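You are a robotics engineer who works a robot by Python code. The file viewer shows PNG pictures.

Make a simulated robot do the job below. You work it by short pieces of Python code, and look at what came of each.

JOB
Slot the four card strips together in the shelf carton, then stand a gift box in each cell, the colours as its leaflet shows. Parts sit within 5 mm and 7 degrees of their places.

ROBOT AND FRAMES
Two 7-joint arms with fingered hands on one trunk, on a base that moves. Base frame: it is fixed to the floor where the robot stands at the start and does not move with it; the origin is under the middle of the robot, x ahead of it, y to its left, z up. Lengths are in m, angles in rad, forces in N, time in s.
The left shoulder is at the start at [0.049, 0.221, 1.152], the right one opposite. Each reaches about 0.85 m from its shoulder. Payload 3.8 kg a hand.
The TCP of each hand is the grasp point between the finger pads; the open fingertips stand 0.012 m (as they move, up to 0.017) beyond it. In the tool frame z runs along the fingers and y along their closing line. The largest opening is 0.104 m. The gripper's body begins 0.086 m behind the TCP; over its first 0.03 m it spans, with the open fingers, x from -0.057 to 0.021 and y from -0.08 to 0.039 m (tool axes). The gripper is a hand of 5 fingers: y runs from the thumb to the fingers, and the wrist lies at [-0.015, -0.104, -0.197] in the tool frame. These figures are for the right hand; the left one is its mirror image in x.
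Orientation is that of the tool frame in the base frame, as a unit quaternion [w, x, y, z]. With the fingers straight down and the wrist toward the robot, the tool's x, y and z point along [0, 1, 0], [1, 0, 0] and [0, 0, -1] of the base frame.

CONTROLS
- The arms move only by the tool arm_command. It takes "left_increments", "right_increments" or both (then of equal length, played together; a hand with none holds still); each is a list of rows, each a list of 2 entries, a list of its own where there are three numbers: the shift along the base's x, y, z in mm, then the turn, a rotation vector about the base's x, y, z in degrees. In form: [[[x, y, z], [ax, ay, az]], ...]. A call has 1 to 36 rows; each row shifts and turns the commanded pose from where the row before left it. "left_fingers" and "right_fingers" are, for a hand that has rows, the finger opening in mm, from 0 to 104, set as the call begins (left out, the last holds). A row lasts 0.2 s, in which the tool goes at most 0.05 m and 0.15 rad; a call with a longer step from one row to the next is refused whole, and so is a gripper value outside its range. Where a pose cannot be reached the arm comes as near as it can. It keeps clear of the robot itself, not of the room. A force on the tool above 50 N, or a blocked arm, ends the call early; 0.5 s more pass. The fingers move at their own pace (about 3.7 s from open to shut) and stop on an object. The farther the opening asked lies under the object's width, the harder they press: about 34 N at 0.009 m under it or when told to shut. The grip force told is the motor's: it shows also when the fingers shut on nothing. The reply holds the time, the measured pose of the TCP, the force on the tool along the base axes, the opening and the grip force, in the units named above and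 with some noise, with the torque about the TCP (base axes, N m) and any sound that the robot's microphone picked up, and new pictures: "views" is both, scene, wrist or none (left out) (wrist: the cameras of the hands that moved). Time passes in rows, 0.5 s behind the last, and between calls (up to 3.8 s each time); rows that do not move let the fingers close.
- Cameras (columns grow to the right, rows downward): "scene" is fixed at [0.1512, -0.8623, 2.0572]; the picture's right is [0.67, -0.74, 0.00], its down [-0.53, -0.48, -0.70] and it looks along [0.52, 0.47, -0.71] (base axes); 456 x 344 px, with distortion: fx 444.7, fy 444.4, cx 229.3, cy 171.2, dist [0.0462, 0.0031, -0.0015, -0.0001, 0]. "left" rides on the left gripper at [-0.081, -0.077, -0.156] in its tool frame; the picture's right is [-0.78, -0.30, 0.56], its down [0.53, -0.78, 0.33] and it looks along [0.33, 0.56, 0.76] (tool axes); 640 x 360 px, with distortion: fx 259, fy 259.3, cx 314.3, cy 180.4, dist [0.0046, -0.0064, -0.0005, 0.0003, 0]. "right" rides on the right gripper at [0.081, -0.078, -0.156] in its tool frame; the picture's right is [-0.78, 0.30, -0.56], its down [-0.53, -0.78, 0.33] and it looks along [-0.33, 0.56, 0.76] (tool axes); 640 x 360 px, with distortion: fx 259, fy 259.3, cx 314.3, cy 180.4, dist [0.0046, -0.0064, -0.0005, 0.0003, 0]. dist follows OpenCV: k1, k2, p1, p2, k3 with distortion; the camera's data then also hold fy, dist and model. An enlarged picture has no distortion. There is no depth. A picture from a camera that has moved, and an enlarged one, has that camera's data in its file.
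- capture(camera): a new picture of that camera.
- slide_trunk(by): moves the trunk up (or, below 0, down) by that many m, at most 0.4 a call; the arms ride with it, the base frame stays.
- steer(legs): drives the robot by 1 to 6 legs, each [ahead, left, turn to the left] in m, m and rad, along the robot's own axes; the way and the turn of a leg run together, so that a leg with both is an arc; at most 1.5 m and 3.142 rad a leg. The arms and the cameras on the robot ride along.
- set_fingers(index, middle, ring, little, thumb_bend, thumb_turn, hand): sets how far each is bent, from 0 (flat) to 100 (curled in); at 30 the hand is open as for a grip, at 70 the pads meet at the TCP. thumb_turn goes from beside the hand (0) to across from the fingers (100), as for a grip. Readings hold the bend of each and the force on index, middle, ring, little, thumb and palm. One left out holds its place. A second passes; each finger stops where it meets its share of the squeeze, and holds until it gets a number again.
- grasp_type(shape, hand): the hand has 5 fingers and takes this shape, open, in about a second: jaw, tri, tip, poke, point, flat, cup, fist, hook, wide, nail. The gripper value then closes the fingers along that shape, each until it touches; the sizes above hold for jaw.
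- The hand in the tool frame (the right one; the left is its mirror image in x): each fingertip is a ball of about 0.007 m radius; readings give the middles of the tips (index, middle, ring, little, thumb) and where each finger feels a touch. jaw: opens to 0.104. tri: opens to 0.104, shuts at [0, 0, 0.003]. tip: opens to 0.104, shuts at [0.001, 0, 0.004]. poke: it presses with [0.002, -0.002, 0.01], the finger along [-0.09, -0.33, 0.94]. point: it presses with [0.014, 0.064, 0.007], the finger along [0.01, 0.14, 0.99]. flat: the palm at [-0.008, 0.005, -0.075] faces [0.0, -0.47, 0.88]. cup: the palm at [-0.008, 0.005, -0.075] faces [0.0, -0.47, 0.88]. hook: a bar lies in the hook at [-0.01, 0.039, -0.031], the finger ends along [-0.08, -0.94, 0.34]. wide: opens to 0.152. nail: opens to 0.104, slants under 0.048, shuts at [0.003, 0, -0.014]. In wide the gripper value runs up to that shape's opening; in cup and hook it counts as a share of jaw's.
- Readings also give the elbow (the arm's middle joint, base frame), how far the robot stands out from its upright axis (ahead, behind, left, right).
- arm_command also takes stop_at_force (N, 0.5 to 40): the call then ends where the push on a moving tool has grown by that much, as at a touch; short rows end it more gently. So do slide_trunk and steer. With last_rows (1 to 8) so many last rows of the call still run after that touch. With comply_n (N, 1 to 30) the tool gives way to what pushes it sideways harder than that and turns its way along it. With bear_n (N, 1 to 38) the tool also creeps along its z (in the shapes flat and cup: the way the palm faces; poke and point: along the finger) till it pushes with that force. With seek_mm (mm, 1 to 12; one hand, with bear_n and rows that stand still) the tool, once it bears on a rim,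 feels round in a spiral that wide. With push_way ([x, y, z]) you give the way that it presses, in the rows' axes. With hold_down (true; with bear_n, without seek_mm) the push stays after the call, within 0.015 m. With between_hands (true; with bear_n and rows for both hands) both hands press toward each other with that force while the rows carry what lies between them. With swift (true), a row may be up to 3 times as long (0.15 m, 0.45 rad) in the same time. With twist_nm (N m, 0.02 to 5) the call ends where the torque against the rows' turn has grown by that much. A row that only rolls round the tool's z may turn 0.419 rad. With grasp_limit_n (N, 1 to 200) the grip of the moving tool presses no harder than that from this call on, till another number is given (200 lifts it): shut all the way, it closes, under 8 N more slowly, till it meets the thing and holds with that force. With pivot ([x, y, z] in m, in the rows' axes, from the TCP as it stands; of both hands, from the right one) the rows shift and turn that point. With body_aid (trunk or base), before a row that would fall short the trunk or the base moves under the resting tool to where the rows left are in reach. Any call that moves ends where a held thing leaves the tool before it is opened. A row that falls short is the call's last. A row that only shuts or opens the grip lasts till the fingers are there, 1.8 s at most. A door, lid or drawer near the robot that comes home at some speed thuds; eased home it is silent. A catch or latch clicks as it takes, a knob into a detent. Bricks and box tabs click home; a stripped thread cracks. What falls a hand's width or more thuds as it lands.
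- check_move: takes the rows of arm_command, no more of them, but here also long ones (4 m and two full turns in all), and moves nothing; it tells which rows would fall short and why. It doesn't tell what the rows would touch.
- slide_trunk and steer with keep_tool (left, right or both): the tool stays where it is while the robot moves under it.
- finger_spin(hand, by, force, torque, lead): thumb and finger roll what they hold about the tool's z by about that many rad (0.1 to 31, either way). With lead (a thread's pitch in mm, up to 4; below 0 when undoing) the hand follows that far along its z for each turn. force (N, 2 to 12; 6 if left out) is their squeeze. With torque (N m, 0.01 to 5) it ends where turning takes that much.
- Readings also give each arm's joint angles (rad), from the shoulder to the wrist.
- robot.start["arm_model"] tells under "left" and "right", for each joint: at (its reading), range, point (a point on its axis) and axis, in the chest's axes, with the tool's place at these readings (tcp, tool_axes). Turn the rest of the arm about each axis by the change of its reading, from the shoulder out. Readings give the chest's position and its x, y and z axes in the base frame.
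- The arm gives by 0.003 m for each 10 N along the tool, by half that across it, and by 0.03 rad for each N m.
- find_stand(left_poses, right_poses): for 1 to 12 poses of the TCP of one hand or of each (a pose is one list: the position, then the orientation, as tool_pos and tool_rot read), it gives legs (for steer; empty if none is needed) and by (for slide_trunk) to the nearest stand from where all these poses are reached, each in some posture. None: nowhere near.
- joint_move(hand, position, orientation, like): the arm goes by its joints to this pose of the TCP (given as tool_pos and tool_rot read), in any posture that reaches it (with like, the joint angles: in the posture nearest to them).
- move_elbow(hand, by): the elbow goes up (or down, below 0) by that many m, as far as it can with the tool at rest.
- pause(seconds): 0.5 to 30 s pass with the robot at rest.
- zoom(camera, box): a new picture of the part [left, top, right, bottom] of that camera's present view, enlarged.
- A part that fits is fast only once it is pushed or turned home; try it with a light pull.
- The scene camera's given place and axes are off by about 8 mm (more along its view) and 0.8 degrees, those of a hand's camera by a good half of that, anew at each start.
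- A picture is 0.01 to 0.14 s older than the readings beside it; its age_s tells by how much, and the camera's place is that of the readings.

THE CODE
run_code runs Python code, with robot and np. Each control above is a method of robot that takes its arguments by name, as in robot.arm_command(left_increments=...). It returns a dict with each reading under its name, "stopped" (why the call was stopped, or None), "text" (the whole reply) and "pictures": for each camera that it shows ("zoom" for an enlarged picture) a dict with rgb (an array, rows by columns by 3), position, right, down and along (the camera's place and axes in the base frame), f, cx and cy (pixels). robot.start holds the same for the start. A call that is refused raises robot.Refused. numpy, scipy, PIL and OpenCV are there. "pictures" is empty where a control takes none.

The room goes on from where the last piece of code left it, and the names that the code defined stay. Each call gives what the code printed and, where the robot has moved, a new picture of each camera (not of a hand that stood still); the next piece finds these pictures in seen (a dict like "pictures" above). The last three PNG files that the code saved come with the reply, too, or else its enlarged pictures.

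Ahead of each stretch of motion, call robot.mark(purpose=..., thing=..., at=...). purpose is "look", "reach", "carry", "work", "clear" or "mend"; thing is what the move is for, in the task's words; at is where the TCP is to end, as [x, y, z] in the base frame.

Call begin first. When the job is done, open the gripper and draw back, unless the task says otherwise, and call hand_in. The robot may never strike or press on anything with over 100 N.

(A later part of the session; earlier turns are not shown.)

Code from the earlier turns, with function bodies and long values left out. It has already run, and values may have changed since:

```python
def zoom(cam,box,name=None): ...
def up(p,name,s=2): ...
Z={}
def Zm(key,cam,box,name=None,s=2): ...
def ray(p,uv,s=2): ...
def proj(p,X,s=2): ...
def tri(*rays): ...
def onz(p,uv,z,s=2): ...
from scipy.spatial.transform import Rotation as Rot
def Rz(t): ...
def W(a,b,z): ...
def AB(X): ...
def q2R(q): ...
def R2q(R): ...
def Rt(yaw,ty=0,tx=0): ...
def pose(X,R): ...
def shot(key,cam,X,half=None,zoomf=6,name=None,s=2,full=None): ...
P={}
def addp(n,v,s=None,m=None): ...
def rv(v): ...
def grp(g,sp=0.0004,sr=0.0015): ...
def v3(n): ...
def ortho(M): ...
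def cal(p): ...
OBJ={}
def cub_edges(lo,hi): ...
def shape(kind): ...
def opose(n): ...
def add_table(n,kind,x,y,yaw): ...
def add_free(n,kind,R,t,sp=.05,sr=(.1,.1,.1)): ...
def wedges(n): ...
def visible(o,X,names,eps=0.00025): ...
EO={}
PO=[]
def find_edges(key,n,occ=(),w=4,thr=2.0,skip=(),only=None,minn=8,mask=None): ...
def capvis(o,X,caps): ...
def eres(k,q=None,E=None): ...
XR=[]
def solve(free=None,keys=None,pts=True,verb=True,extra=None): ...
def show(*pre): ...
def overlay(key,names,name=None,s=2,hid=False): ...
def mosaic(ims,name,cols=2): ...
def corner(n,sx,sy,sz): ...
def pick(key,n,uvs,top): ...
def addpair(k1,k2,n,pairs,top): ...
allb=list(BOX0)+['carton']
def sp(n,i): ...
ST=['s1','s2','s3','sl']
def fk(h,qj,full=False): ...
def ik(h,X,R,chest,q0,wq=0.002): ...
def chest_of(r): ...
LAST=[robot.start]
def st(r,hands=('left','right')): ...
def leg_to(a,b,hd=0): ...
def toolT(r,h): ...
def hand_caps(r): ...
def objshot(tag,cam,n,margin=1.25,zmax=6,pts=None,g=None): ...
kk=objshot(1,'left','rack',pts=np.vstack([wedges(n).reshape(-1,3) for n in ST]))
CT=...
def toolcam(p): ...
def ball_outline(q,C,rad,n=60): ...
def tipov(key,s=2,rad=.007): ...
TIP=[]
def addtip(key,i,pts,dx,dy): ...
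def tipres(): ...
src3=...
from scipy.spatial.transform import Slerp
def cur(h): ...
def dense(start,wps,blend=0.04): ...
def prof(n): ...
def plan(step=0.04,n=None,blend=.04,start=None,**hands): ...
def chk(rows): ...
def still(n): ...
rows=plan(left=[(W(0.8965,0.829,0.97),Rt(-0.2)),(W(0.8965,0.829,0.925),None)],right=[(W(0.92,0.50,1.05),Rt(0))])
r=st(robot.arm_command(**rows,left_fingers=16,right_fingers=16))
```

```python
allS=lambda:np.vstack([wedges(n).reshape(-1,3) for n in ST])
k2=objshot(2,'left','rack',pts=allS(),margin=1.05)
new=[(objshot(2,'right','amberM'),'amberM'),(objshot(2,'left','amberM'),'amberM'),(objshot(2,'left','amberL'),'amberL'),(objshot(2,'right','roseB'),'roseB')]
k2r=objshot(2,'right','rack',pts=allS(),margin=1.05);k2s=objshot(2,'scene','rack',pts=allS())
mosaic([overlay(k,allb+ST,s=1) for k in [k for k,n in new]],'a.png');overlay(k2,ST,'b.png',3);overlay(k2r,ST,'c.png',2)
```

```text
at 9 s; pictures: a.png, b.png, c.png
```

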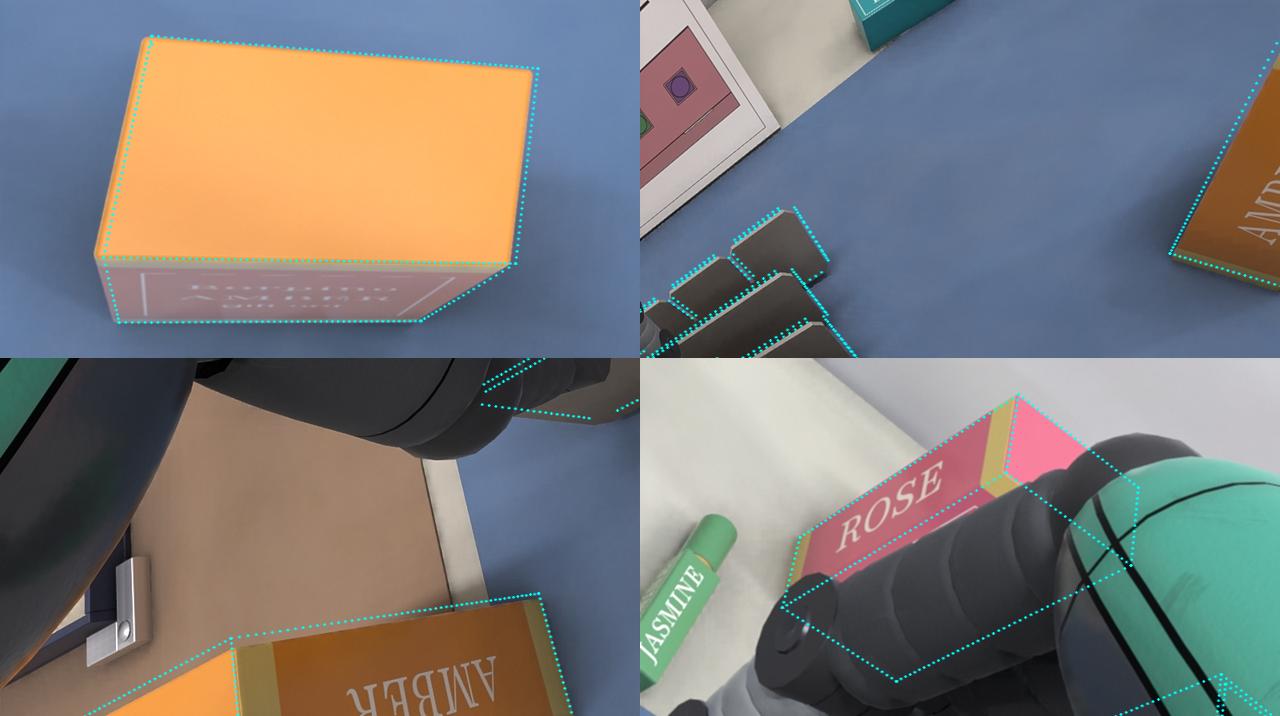

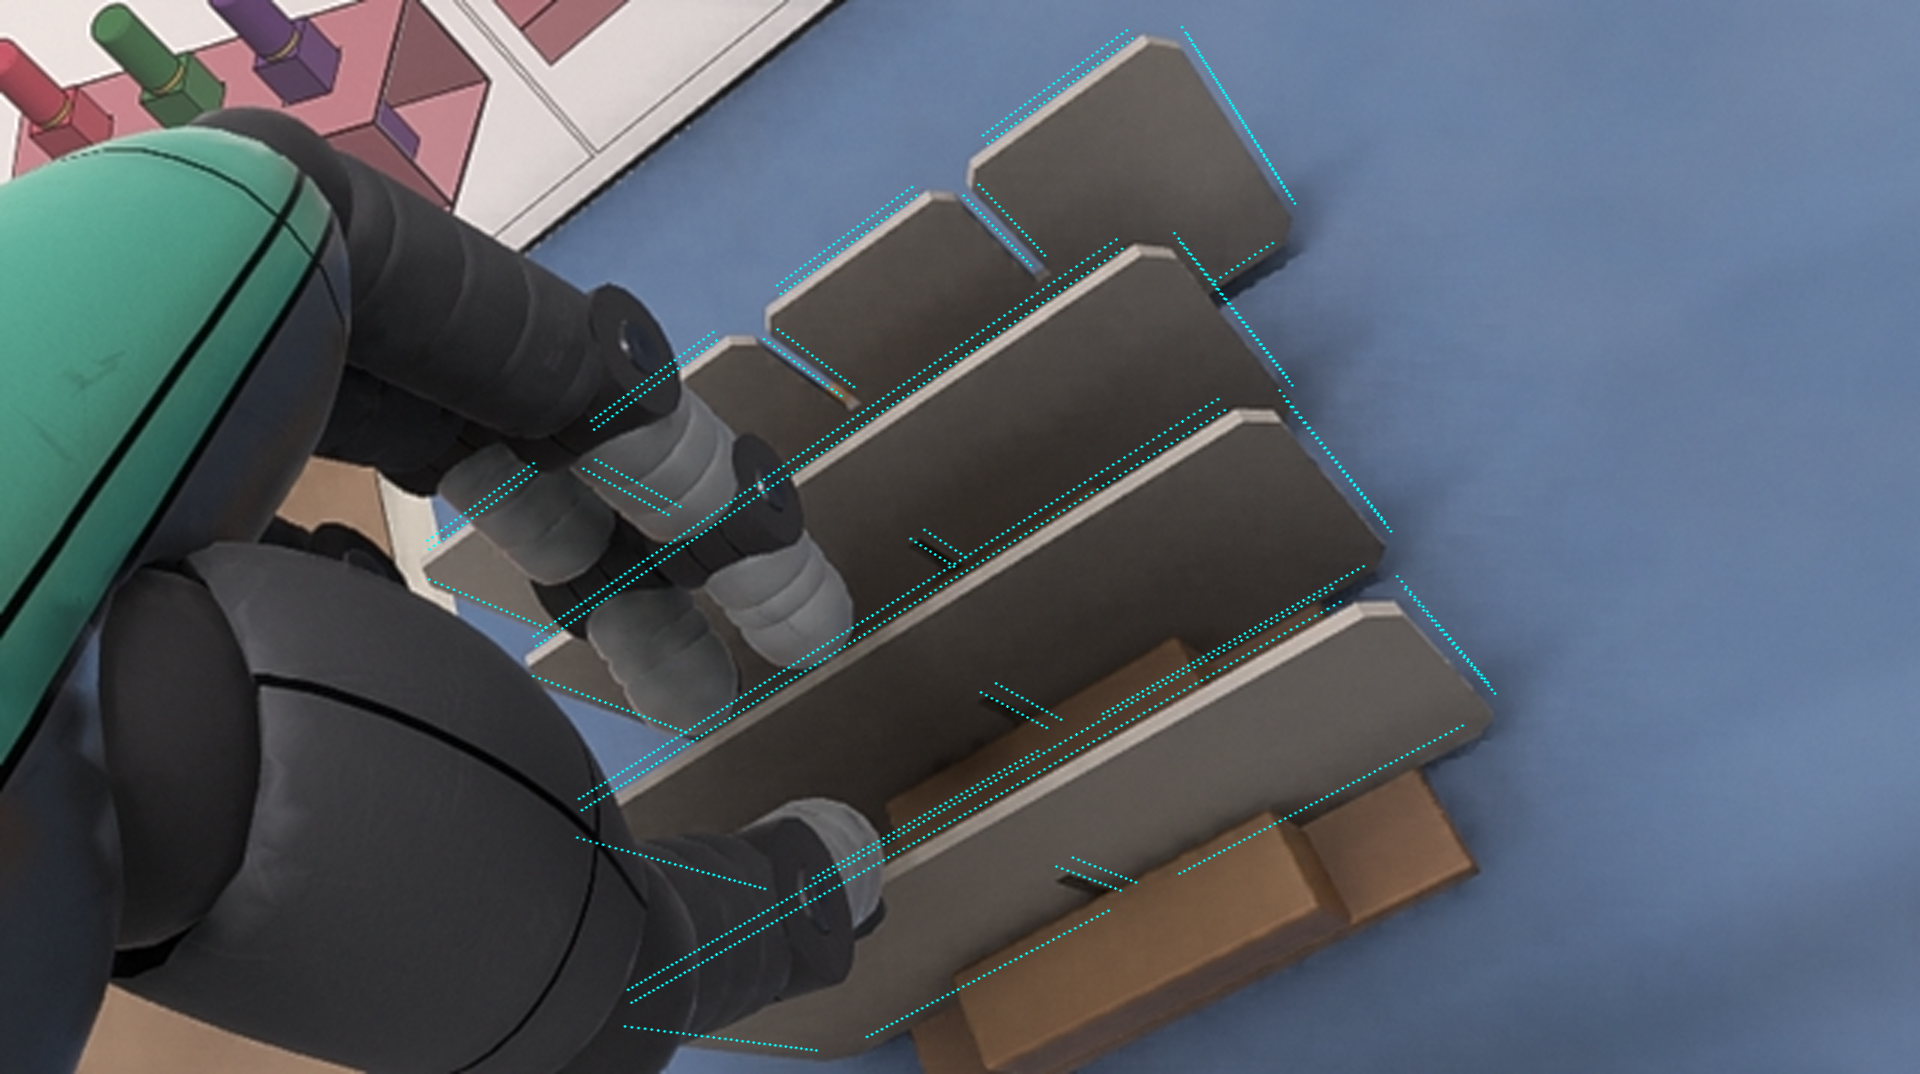

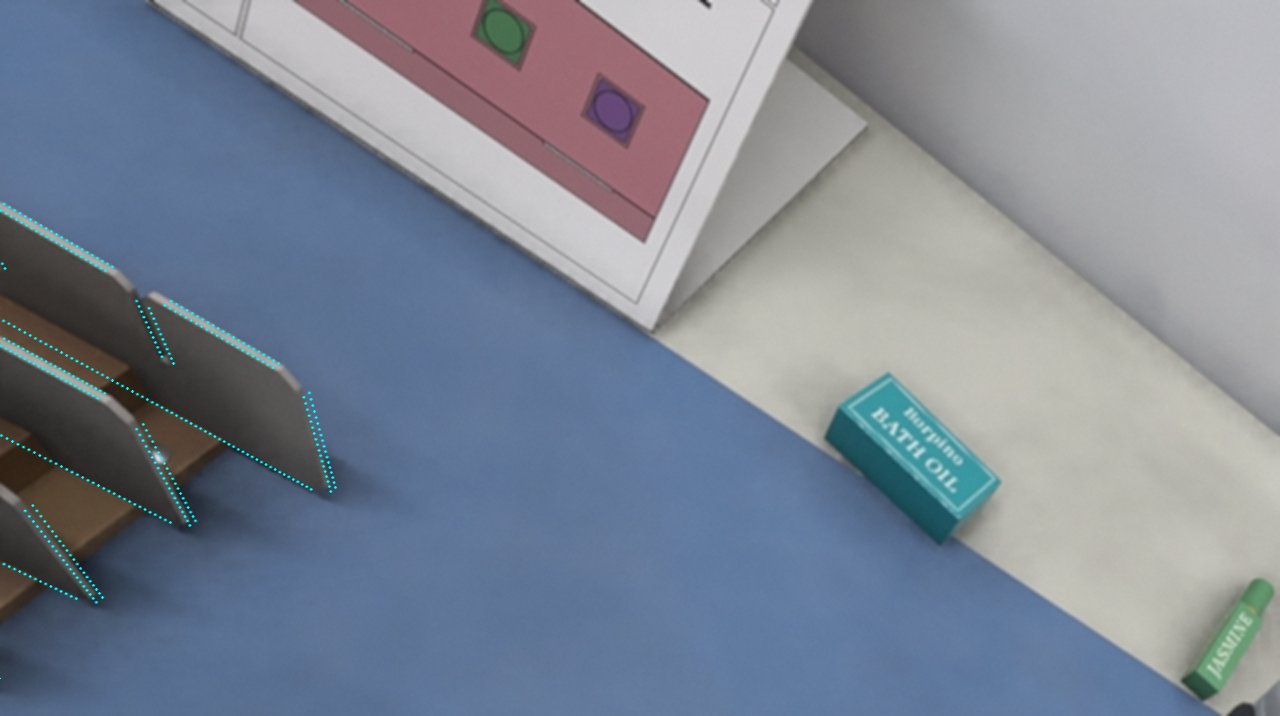

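```python
def addpk(key,s,lst,sg=2.0):
    for n,i,uv in lst: PO.append((key,lambda n=n,i=i:sp(n,i),(np.array(uv,float)+.5)*2/s-.5,sg))
addpk(k2,3,[('sl',1,(1149,44)),('sl',2,(1180,47)),('sl',3,(1291,218)),('sl',0,(424,570)),('s3',1,(1139,253)),('s3',2,(1175,257)),('s3',0,(527,663)),('s2',1,(1240,420)),('s2',2,(1279,421)),('s2',3,(1385,548)),('s1',1,(1360,615)),('s1',2,(1405,614)),('s1',3,(1492,714))])
addpk(k2,3,[('sl',6,(1046,276)),('sl',4,(853,406)),('s3',4,(910,545)),('s2',4,(980,703)),('s1',4,(1063,878))],4)
addpk(k2r,2,[('sl',1,(280,371)),('sl',2,(297,392)),('s3',1,(104,400)),('s3',2,(130,425))])
print([find_edges(k,n,allb,w=10) for k,n in new]);solve()
print([find_edges(k,n,allb,w=2) for k,n in new]);solve()
show('scene','left','right','zt','box','c.','carton','g0l','g0r','g1l','g1r','g2l','g2r','s.','s1','s2','s3','sl')
mosaic([overlay(k,allb+ST,s=1) for k in [k for k,n in new]],'a.png');overlay(k2,ST,'b.png',3);overlay(kk,ST,'c.png',2)
```

```text
[7, 2, 4, 3]
cost 500.4 n 700
[7, 2, 4, 3]
cost 500.6 n 700
scene.t0=-7.73±1.13  scene.r0=0.79±0.03  scene.t1=-4.79±0.94  scene.r1=-0.17±0.03  scene.t2=-5.22±2.51  scene.r2=0.44±0.03  scene.f=4.56±1.51
left.t0=-1.48±0.47  left.r0=0.06±0.06  left.t1=3.35±0.47  left.r1=0.19±0.06  left.t2=3.15±0.74  left.r2=-0.24±0.06  left.f=-2.83±1.15
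right.t0=-4.02±0.47  right.r0=-0.43±0.06  right.t1=-3.82±0.47  right.r1=-0.23±0.05  right.t2=-4.85±0.73  right.r2=0.25±0.06  right.f=-2.75±0.84
zt=802.11±0.70
box.l=61.54±0.06  box.w=36.65±0.05  box.h=121.41±0.16
c.a=135.32±0.19  c.b=171.67±0.17  c.h=75.38±0.16  c.t=3.08±0.09  c.fl=3.03±0.47
carton.x=1178.25±0.64  carton.y=-116.19±0.53  carton.yaw=-11.58±0.05
g0l.t0=-0.18±0.36  g0l.r0=-0.00±0.06  g0l.t1=-0.39±0.36  g0l.r1=-0.02±0.06  g0l.t2=-0.44±0.33  g0l.r2=0.10±0.05
g0r.t0=-0.04±0.38  g0r.r0=-0.03±0.06  g0r.t1=0.11±0.38  g0r.r1=0.04±0.06  g0r.t2=0.10±0.37  g0r.r2=0.07±0.06
g1l.t0=-0.41±0.31  g1l.r0=-0.04±0.06  g1l.t1=0.34±0.32  g1l.r1=-0.06±0.06  g1l.t2=-0.22±0.29  g1l.r2=-0.03±0.05
g1r.t0=0.06±0.29  g1r.r0=0.03±0.05  g1r.t1=0.22±0.31  g1r.r1=-0.05±0.05  g1r.t2=-0.07±0.30  g1r.r2=-0.07±0.05
g2l.t0=0.65±0.32  g2l.r0=-0.05±0.06  g2l.t1=-0.18±0.35  g2l.r1=0.07±0.06  g2l.t2=0.56±0.30  g2l.r2=0.03±0.05
g2r.t0=-0.07±0.31  g2r.r0=0.00±0.06  g2r.t1=-0.14±0.32  g2r.r1=0.04±0.06  g2r.t2=0.06±0.29  g2r.r2=0.03±0.05
s.t=2.00±1.00  s.h=69.11±0.46  s.long=165.97±0.58  s.short=130.92±0.46  s.w=3.00±1.00  s.p=42.30±0.64  s.c=4.68±0.15  s.base=7.29±0.48
s1.t0=1042.51±0.85  s1.r0=0.00±0.03  s1.t1=635.86±0.61  s1.r1=-0.13±0.29  s1.t2=878.49±0.73  s1.r2=-0.08±0.22
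s2.t0=1073.77±0.84  s2.r0=0.00±0.03  s2.t1=629.61±0.61  s2.r1=-0.03±0.38  s2.t2=878.50±0.73  s2.r2=-0.09±0.18
s3.t0=1105.13±0.85  s3.r0=0.00±0.03  s3.t1=622.98±0.60  s3.r1=-0.01±0.59  s3.t2=878.52±0.73  s3.r2=-0.00±0.17
sl.t0=1136.16±0.85  sl.r0=0.00±0.03  sl.t1=616.68±0.61  sl.r1=0.10±0.35  sl.t2=878.51±0.72  sl.r2=0.01±0.15
at 9 s; pictures: a.png, b.png, c.png
```

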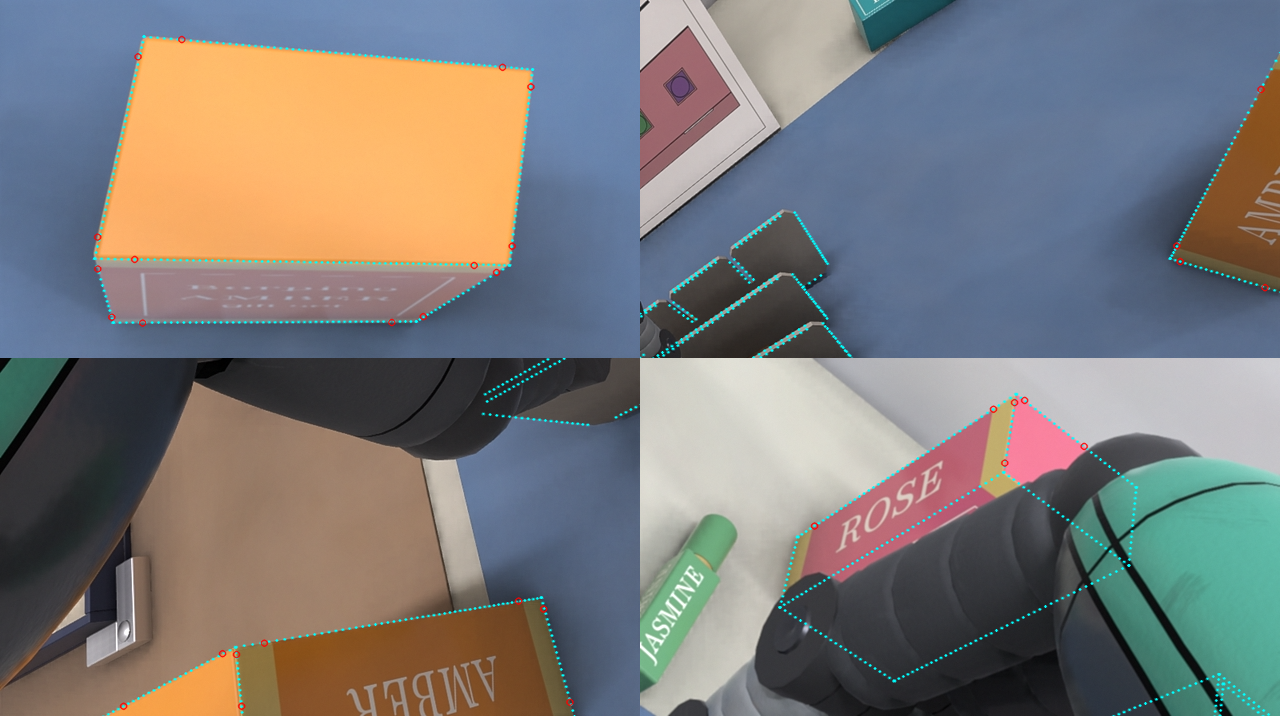

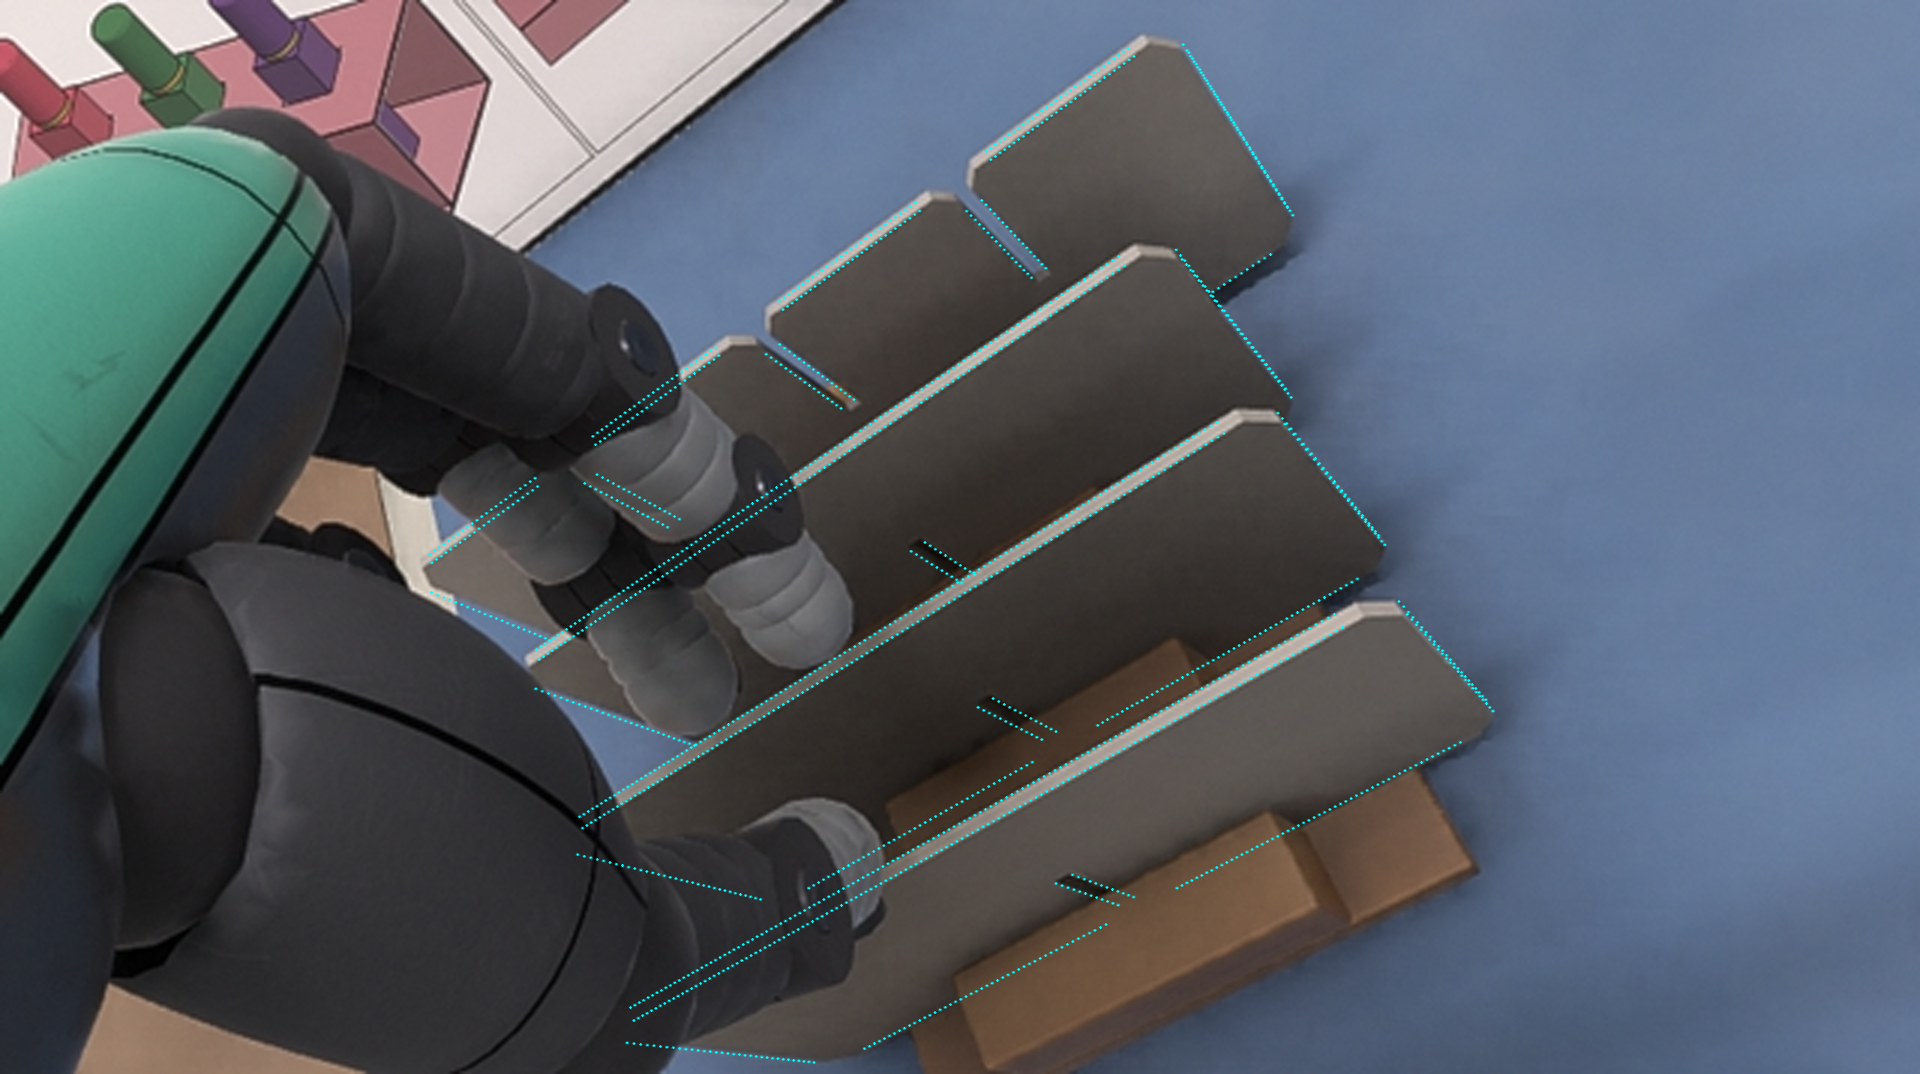

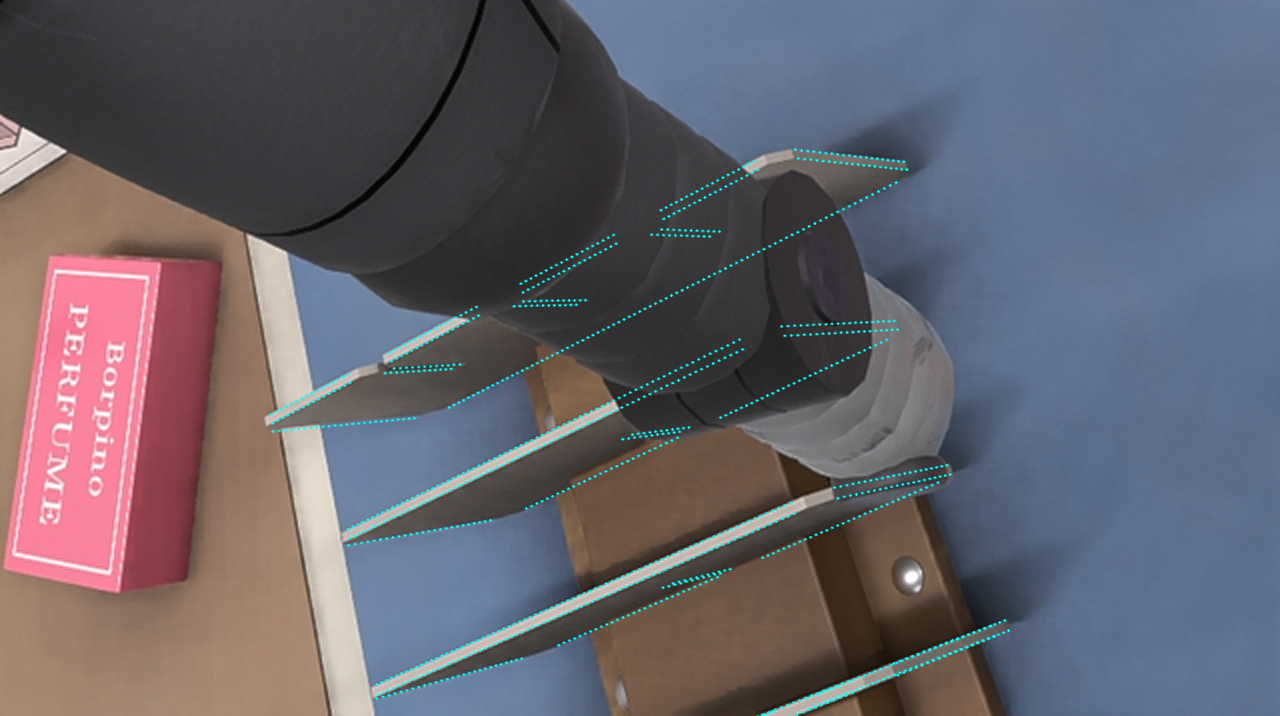

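```python
ka=objshot('2a','left','rack',pts=[sp('sl',0),sp('s3',0)],g=2);kb=objshot('2b','left','rack',pts=[sp('sl',1),sp('s3',2),sp('sl',4),sp('sl',3)],g=2)
def sidx(n,what):
    E=shape(OBJ[n]['kind'])[0];l=P['s.'+OBJ[n]['kind']]/2;out=[]
    for i,(A,B) in enumerate(E):
        k='top' if A[2]==0==B[2] else 'bot' if A[2]==B[2] else 'end' if abs(abs(A[1])-l)<1e-6 else 'slot'
        if k in what:out.append(i)
    return out
for k in(ka,kk): Z[k].pop('caps',None)
for k in[k2,kk,k2r,'s0_rack',ka,kb]:
    print(k,[find_edges(k,n,ST+['amberM'],w=1.2 if k in(kk,'s0_rack',k2r) else 2,only=sidx(n,['top','end']+(['slot'] if n=='sl' and k==kb else []))) for n in ST])
POs=list(PO);PO[:]=[(a,b,c,d*3) for a,b,c,d in POs]
solve()
show('scene','left','right','zt','box','c.','carton','g2l','s.','s1','sl')
for n in ST+allb: print(n,AB(opose(n)[1]))
overlay(ka,ST,'a.png');overlay(kb,ST,'b.png');overlay('s0_rack',ST,'c.png',3)
```

```text
l2_rack [4, 4, 5, 7]
l1_rack [4, 4, 3, 7]
r2_rack [0, 2, 4, 6]
s0_rack [4, 5, 5, 9]
l2a_rack [0, 2, 0, 1]
l2b_rack [0, 3, 3, 9]
cost 490.8 n 882
scene.t0=-7.47±1.09  scene.r0=0.79±0.03  scene.t1=-4.80±0.93  scene.r1=-0.18±0.03  scene.t2=-5.59±2.45  scene.r2=0.44±0.03  scene.f=4.70±1.45
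left.t0=-1.38±0.47  left.r0=0.03±0.06  left.t1=3.21±0.47  left.r1=0.17±0.05  left.t2=3.07±0.72  left.r2=-0.23±0.05  left.f=-3.00±0.87
right.t0=-4.11±0.46  right.r0=-0.44±0.06  right.t1=-3.84±0.47  right.r1=-0.22±0.05  right.t2=-4.87±0.73  right.r2=0.24±0.05  right.f=-2.72±0.81
zt=801.98±0.69
box.l=61.55±0.06  box.w=36.68±0.05  box.h=121.43±0.15
c.a=135.35±0.19  c.b=171.72±0.16  c.h=75.38±0.16  c.t=3.08±0.09  c.fl=3.02±0.47
carton.x=1178.37±0.64  carton.y=-116.12±0.51  carton.yaw=-11.58±0.05
g2l.t0=0.63±0.31  g2l.r0=-0.05±0.06  g2l.t1=-0.18±0.33  g2l.r1=0.06±0.06  g2l.t2=0.53±0.29  g2l.r2=0.03±0.05
s.t=2.14±0.03  s.h=69.24±1.00  s.long=164.40±0.20  s.short=129.19±0.30  s.w=2.82±0.09  s.p=41.92±0.10  s.c=4.36±0.33  s.base=7.72±1.01
s1.t0=1042.08±0.63  s1.r0=-0.00±0.03  s1.t1=635.24±0.56  s1.r1=-0.10±0.12  s1.t2=878.92±0.70  s1.r2=0.02±0.08
sl.t0=1135.96±0.64  sl.r0=-0.01±0.03  sl.t1=616.29±0.53  sl.r1=0.07±0.13  sl.t2=879.01±0.70  sl.r2=0.04±0.05
s1 [0.8945 0.8302 0.8789]
s2 [0.9264 0.8304 0.8789]
s3 [0.9583 0.8302 0.879 ]
sl [0.9903 0.8304 0.879 ]
amberL [0.8369 0.971  0.802 ]
amberM [0.8963 0.5936 0.802 ]
irisN [0.8827 0.0755 0.802 ]
roseB [1.221  0.3417 0.802 ]
jasB [ 1.2589 -0.0334  0.802 ]
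jasR [ 1.0152 -0.2418  0.802 ]
roseR [ 0.9543 -0.3257  0.802 ]
irisR [ 0.9289 -0.4582  0.802 ]
carton [1.1779 0.1211 0.802 ]
at 9 s; pictures: a.png, b.png, c.png
```

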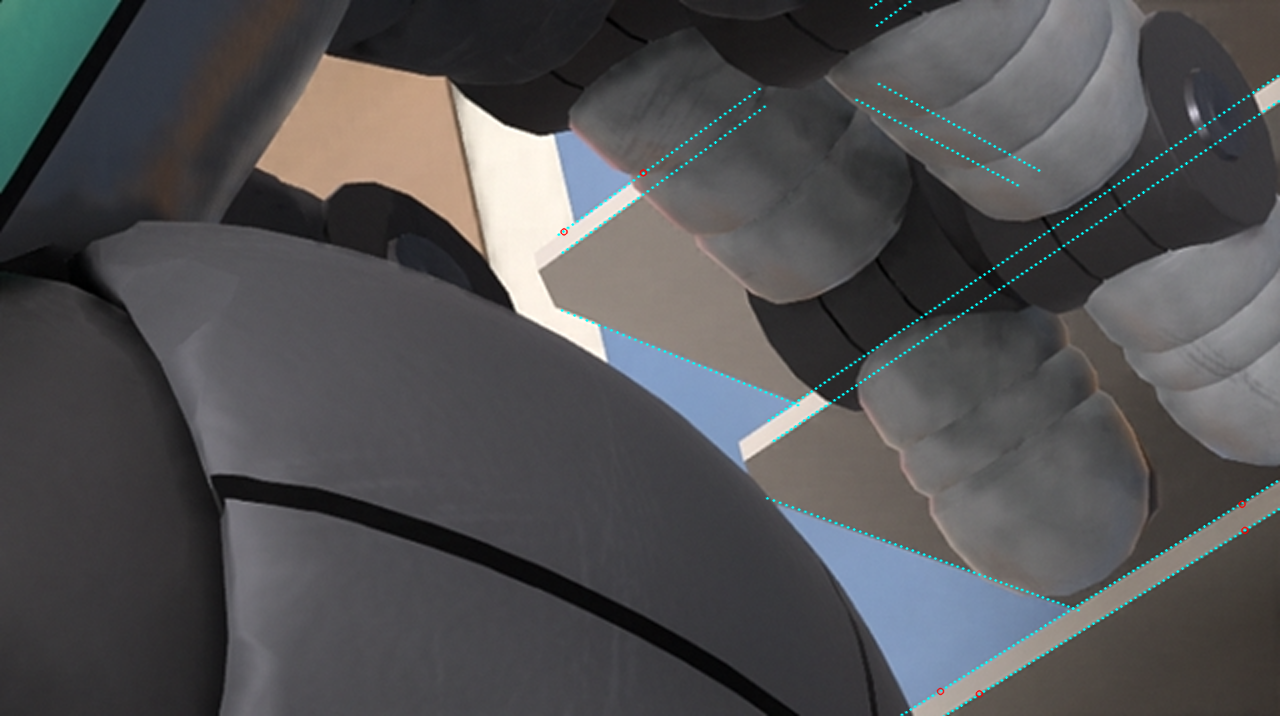

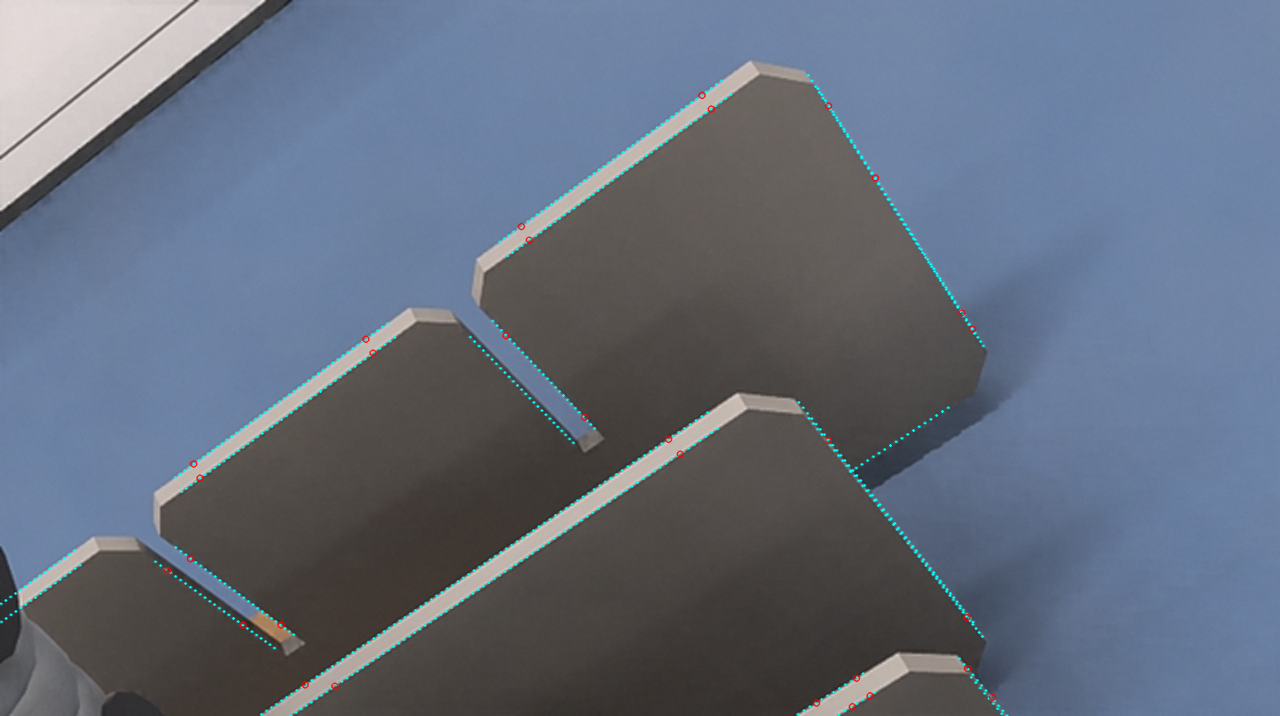

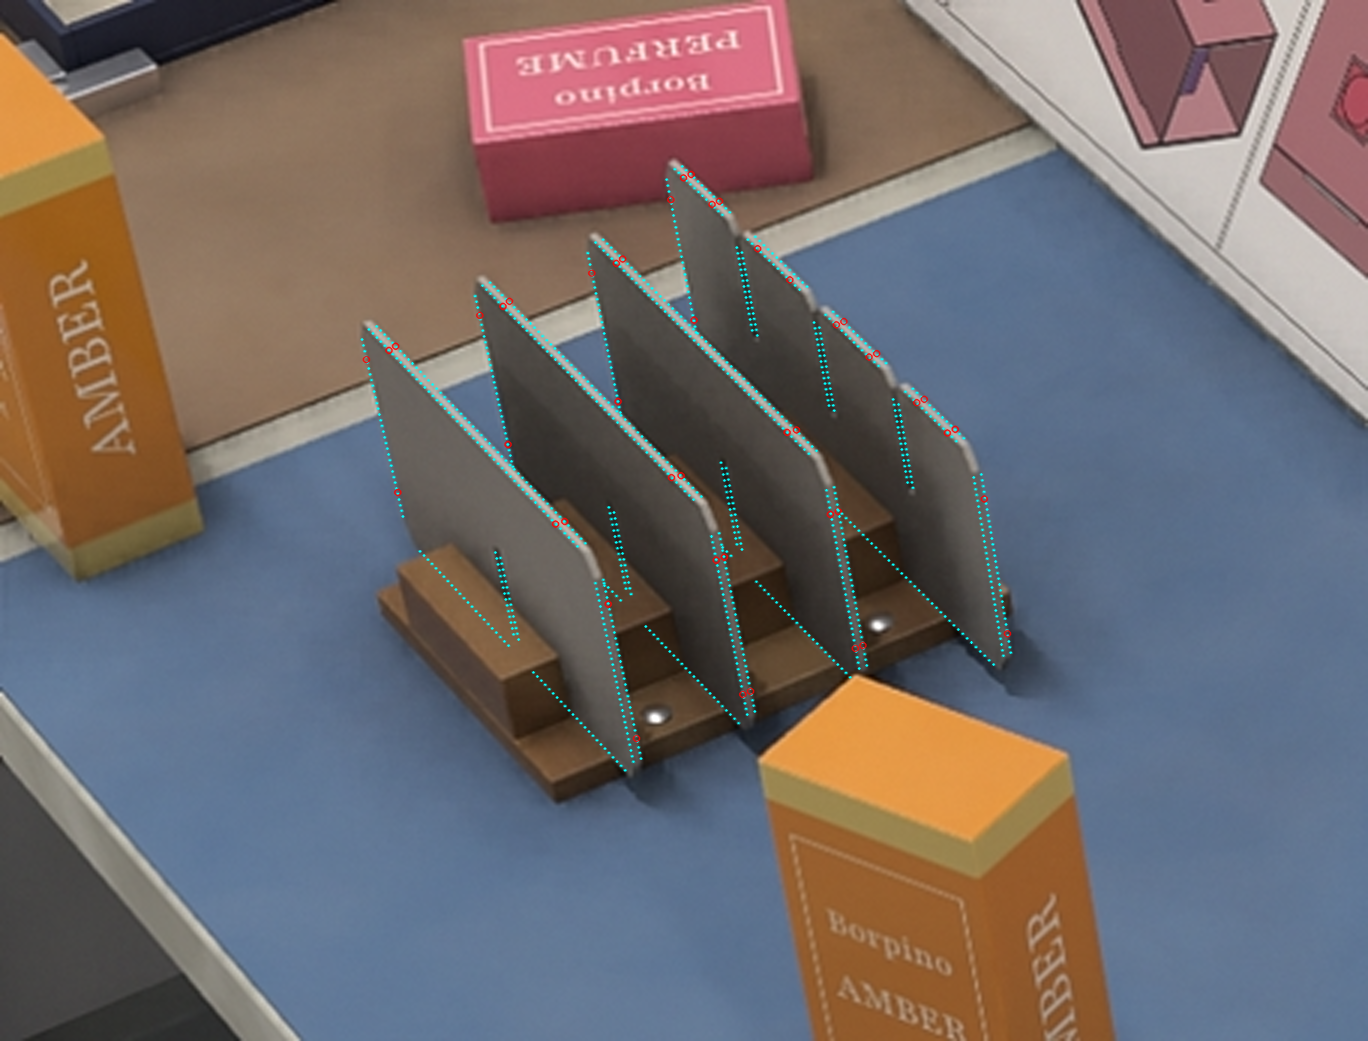

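```python
TH=np.radians(-11.5)
X=W(0.8947,0.8302+0.029,0.870)
robot.mark(purpose='reach',thing='first cross strip',at=list(X))
rows=plan(step=.02,blend=.015,left=[(X+[0,0,.036],Rt(0,20)),(X,None)]);chk(rows)
r=st(robot.arm_command(**rows),['left'])
print(AB(cur('left')[1]))
k3=objshot(3,'left','rack',pts=allS(),margin=1.05);overlay(k3,ST,'a.png')
k3s=objshot(3,'scene','rack',pts=allS());overlay(k3s,ST,'b.png')
```

```text
11 rows: every row is in reach
left fingertips at the last pose, as now bent (base frame): [[1.059, 0.653, 0.863], [1.064, 0.669, 0.869], [1.041, 0.668, 0.93], [1.041, 0.677, 0.941], [1.032, 0.666, 0.867]]
t 12.0 stopped None base [0.4213 0.6729] -0.65 chest [0.4328 0.6762 1.157 ]
left [0.893  0.859  0.8699] ypr [ 0.08 -0.29 20.  ] F [-2.7  0.8  3.3] w 0.0133 gf 0.0 ff [0.0, 4.5, 0.0, 0.0, 0.0, 0.0] elb [0.64  1.098 1.014] q [0.93, 0.843, -1.058, 2.19, 0.37, -1.733, 0.932]
{'left_touch': [None, [0.0066, 0.0363, -0.0058], None, None, None], "left joints allow a turn about the tool's z of": [4.014, -1.745]}
[0.8932 0.8582 0.8696]
at 12 s; pictures: scene, left, a.png, b.png
```

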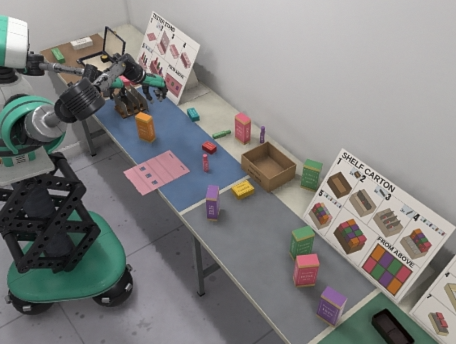

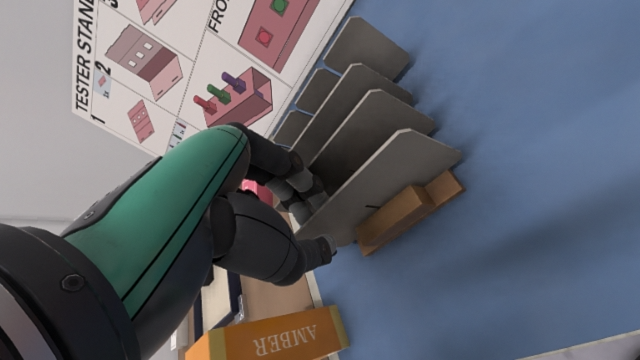

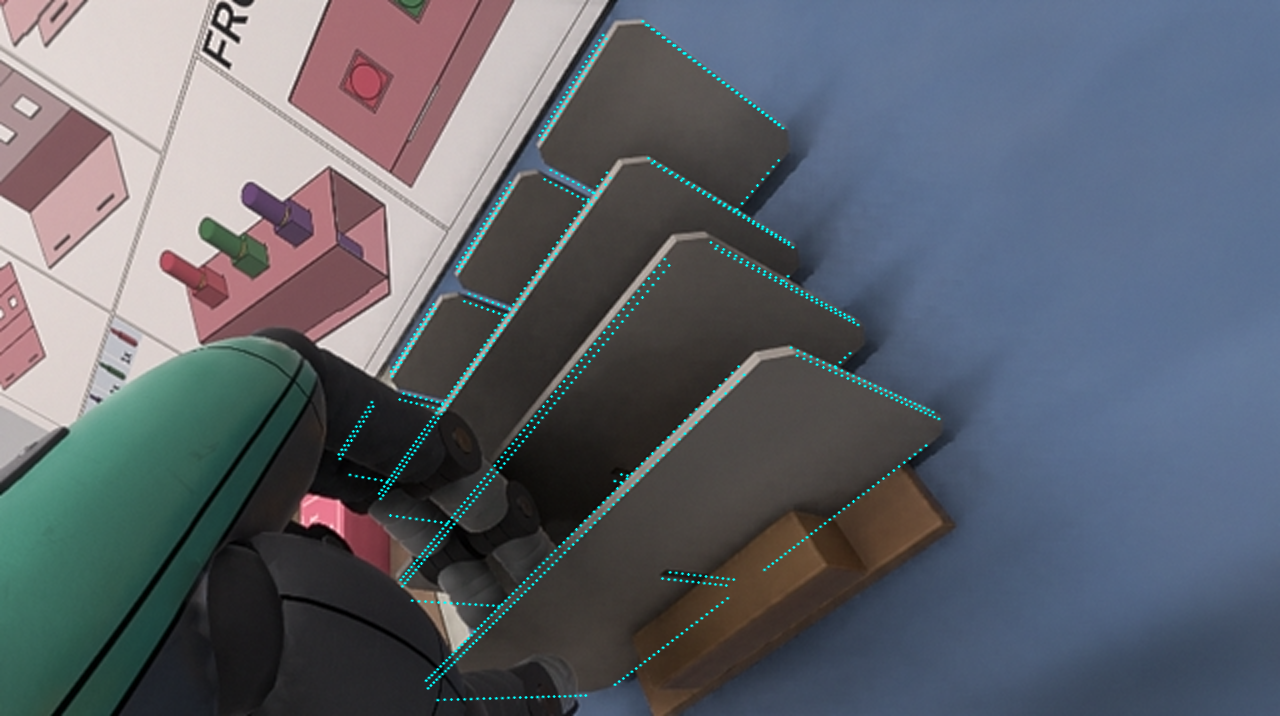

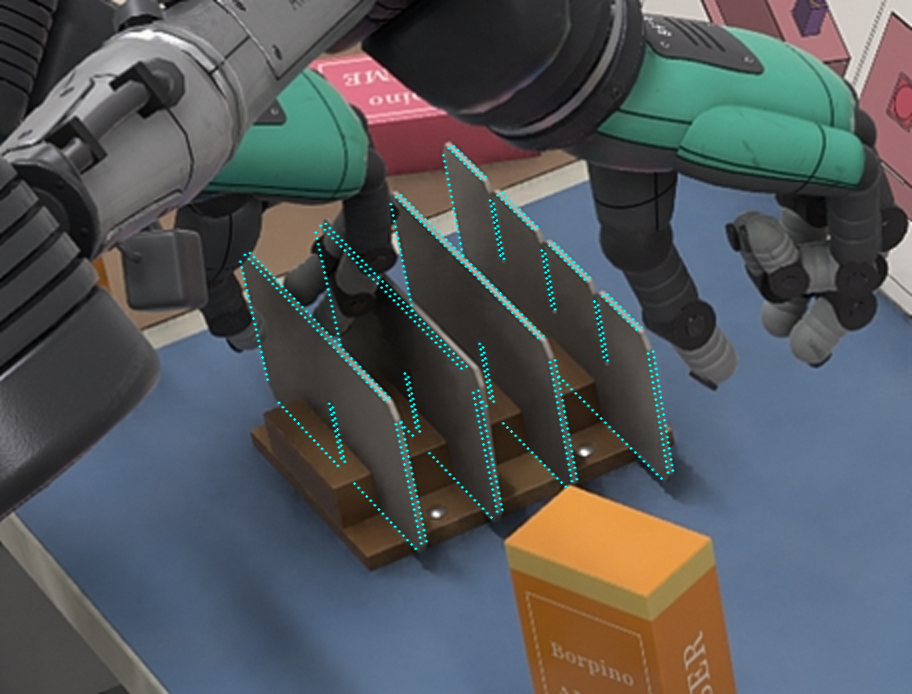

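```python
r=st(robot.arm_command(left_increments=still(2),left_fingers=0,grasp_limit_n=20),['left'])
print(r['left_fingertips'],r['left_bend'],r['left_moment'])
k4=objshot(4,'left','rack',pts=allS(),margin=1.05);overlay(k4,ST,'a.png')
```

```text
t 13.8 stopped None base [0.4214 0.6729] -0.65 chest [0.4343 0.6769 1.1571]
left [0.8931 0.859  0.8685] ypr [-0.04 -0.04 19.89] F [-0.1  0.3  1.4] w 0.0 gf 20.1 ff [9.4, 8.0, 0.0, 0.0, 16.7, 0.0] elb [0.641 1.096 1.011] q [0.93, 0.843, -1.058, 2.187, 0.372, -1.731, 0.932]
{'left_mean force': [-0.29, 0.19, 0.64], 'left_touch': [[-0.0089, -0.0008, 0.0034], [0.0104, 0.0002, 0.0032], None, None, [-0.0013, -0.002, 0.0024]], 'right_mean force': [-0.2, 0.15, 0.17], "left joints allow a turn about the tool's z of": [4.014, -1.745]}
[[-0.0084, 0.0037, 0.0038], [0.0112, 0.0046, 0.0028], [0.0254, -0.0054, -0.0629], [0.0373, -0.0075, -0.0687], [-0.0012, -0.0075, 0.002]] [70.0, 71.0, 100.0, 100.0, 69.0, 100.0] [-0.02, 0.0, -0.01]
at 14 s; pictures: scene, left, a.png
```

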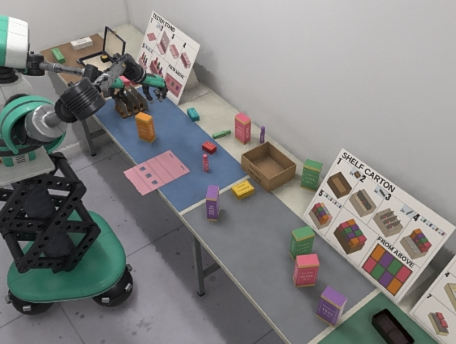

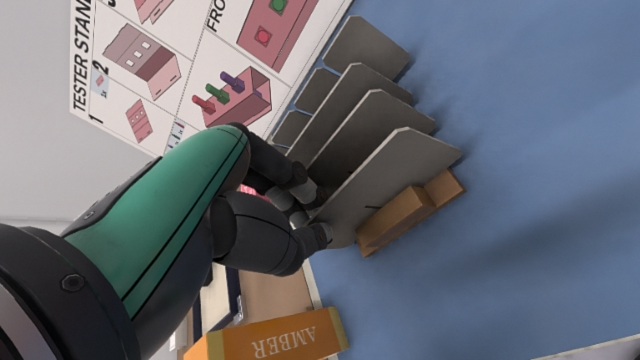

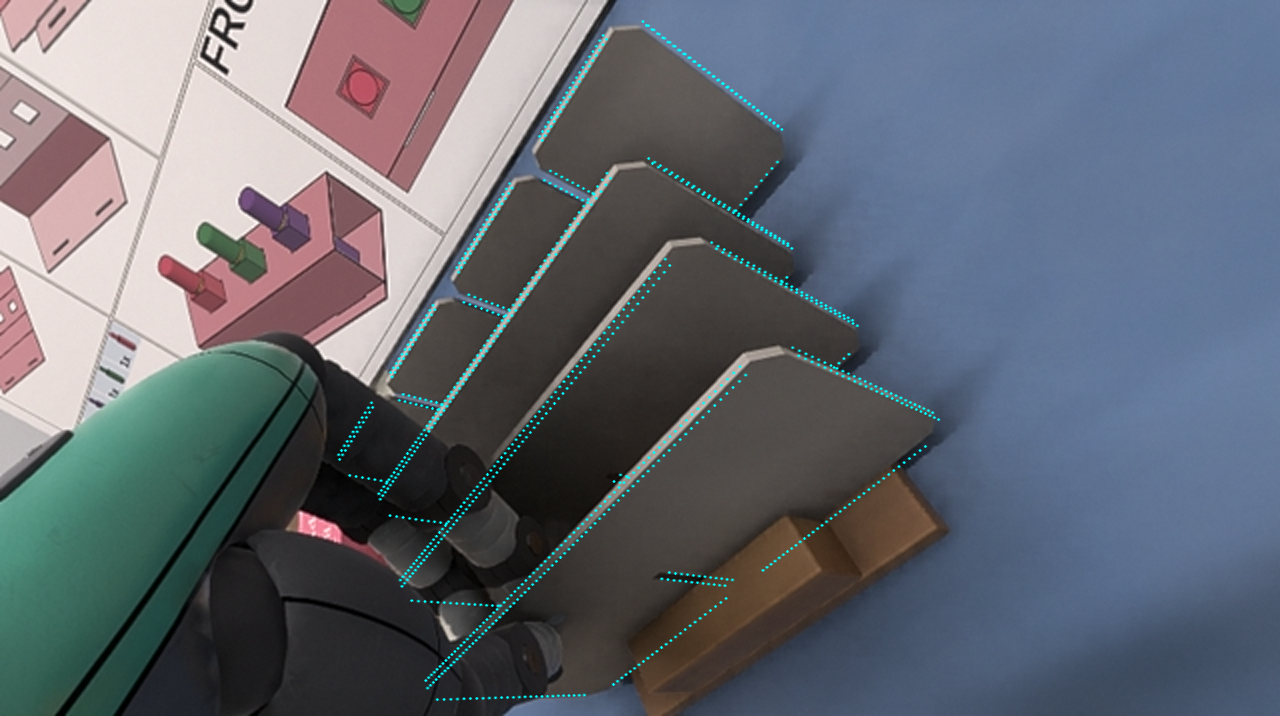

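```python
def hold(n,h):
    R,t=opose(n);Rt_,tt=cur(h);HELD[n]=h
    OBJ[n+'@']=dict(kind=OBJ[n]['kind'],mode='free',R=Rt_.T@R);x=(t-tt)@Rt_
    for i in range(3):addp(f'{n}@.t{i}',x[i],.003);addp(f'{n}@.r{i}',0,.08)
HELD={};hold('s1','left')
X0=cur('left')[1];X=W(0.98,0.99,1.03)
robot.mark(purpose='carry',thing='first cross strip',at=list(X))
rows=plan(step=.035,left=[(X0+[0,0,.10],None),(W(.92,.885,1.02),Rt(-20,20)),(X,Rt(-90,20))]);chk(rows)
r=st(robot.arm_command(**rows),['left'])
print(r['left_fingertips'])
```

```text
21 rows: every row is in reach
left fingertips at the last pose, as now bent (base frame): [[1.15, 0.771, 1.025], [1.168, 0.768, 1.032], [1.16, 0.779, 1.1], [1.17, 0.778, 1.109], [1.159, 0.781, 1.029]]
t 18.5 stopped None base [0.4214 0.6729] -0.65 chest [0.4341 0.6769 1.157 ]
left [0.9806 0.9894 1.0304] ypr [-90.03   0.04  19.9 ] F [-0.5 -0.3 -0.1] w 0.0 gf 20.4 ff [9.4, 7.7, 0.0, 0.0, 17.3, 0.1] elb [0.632 1.138 1.083] q [1.121, 1.016, -0.525, 1.491, 1.74, -1.559, -1.321]
{'left_touch': [[-0.0075, -0.0004, 0.003], [0.0093, 0.0005, 0.0031], None, None, [-0.0001, -0.0024, 0.0027]], "left joints allow a turn about the tool's z of": [1.92, -3.84]}
[[-0.0085, 0.0041, 0.0039], [0.0088, 0.0049, 0.0028], [0.0257, -0.0035, -0.0658], [0.0376, -0.0051, -0.0713], [0.0007, -0.0048, 0.0019]]
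at 19 s; pictures: scene, left
```

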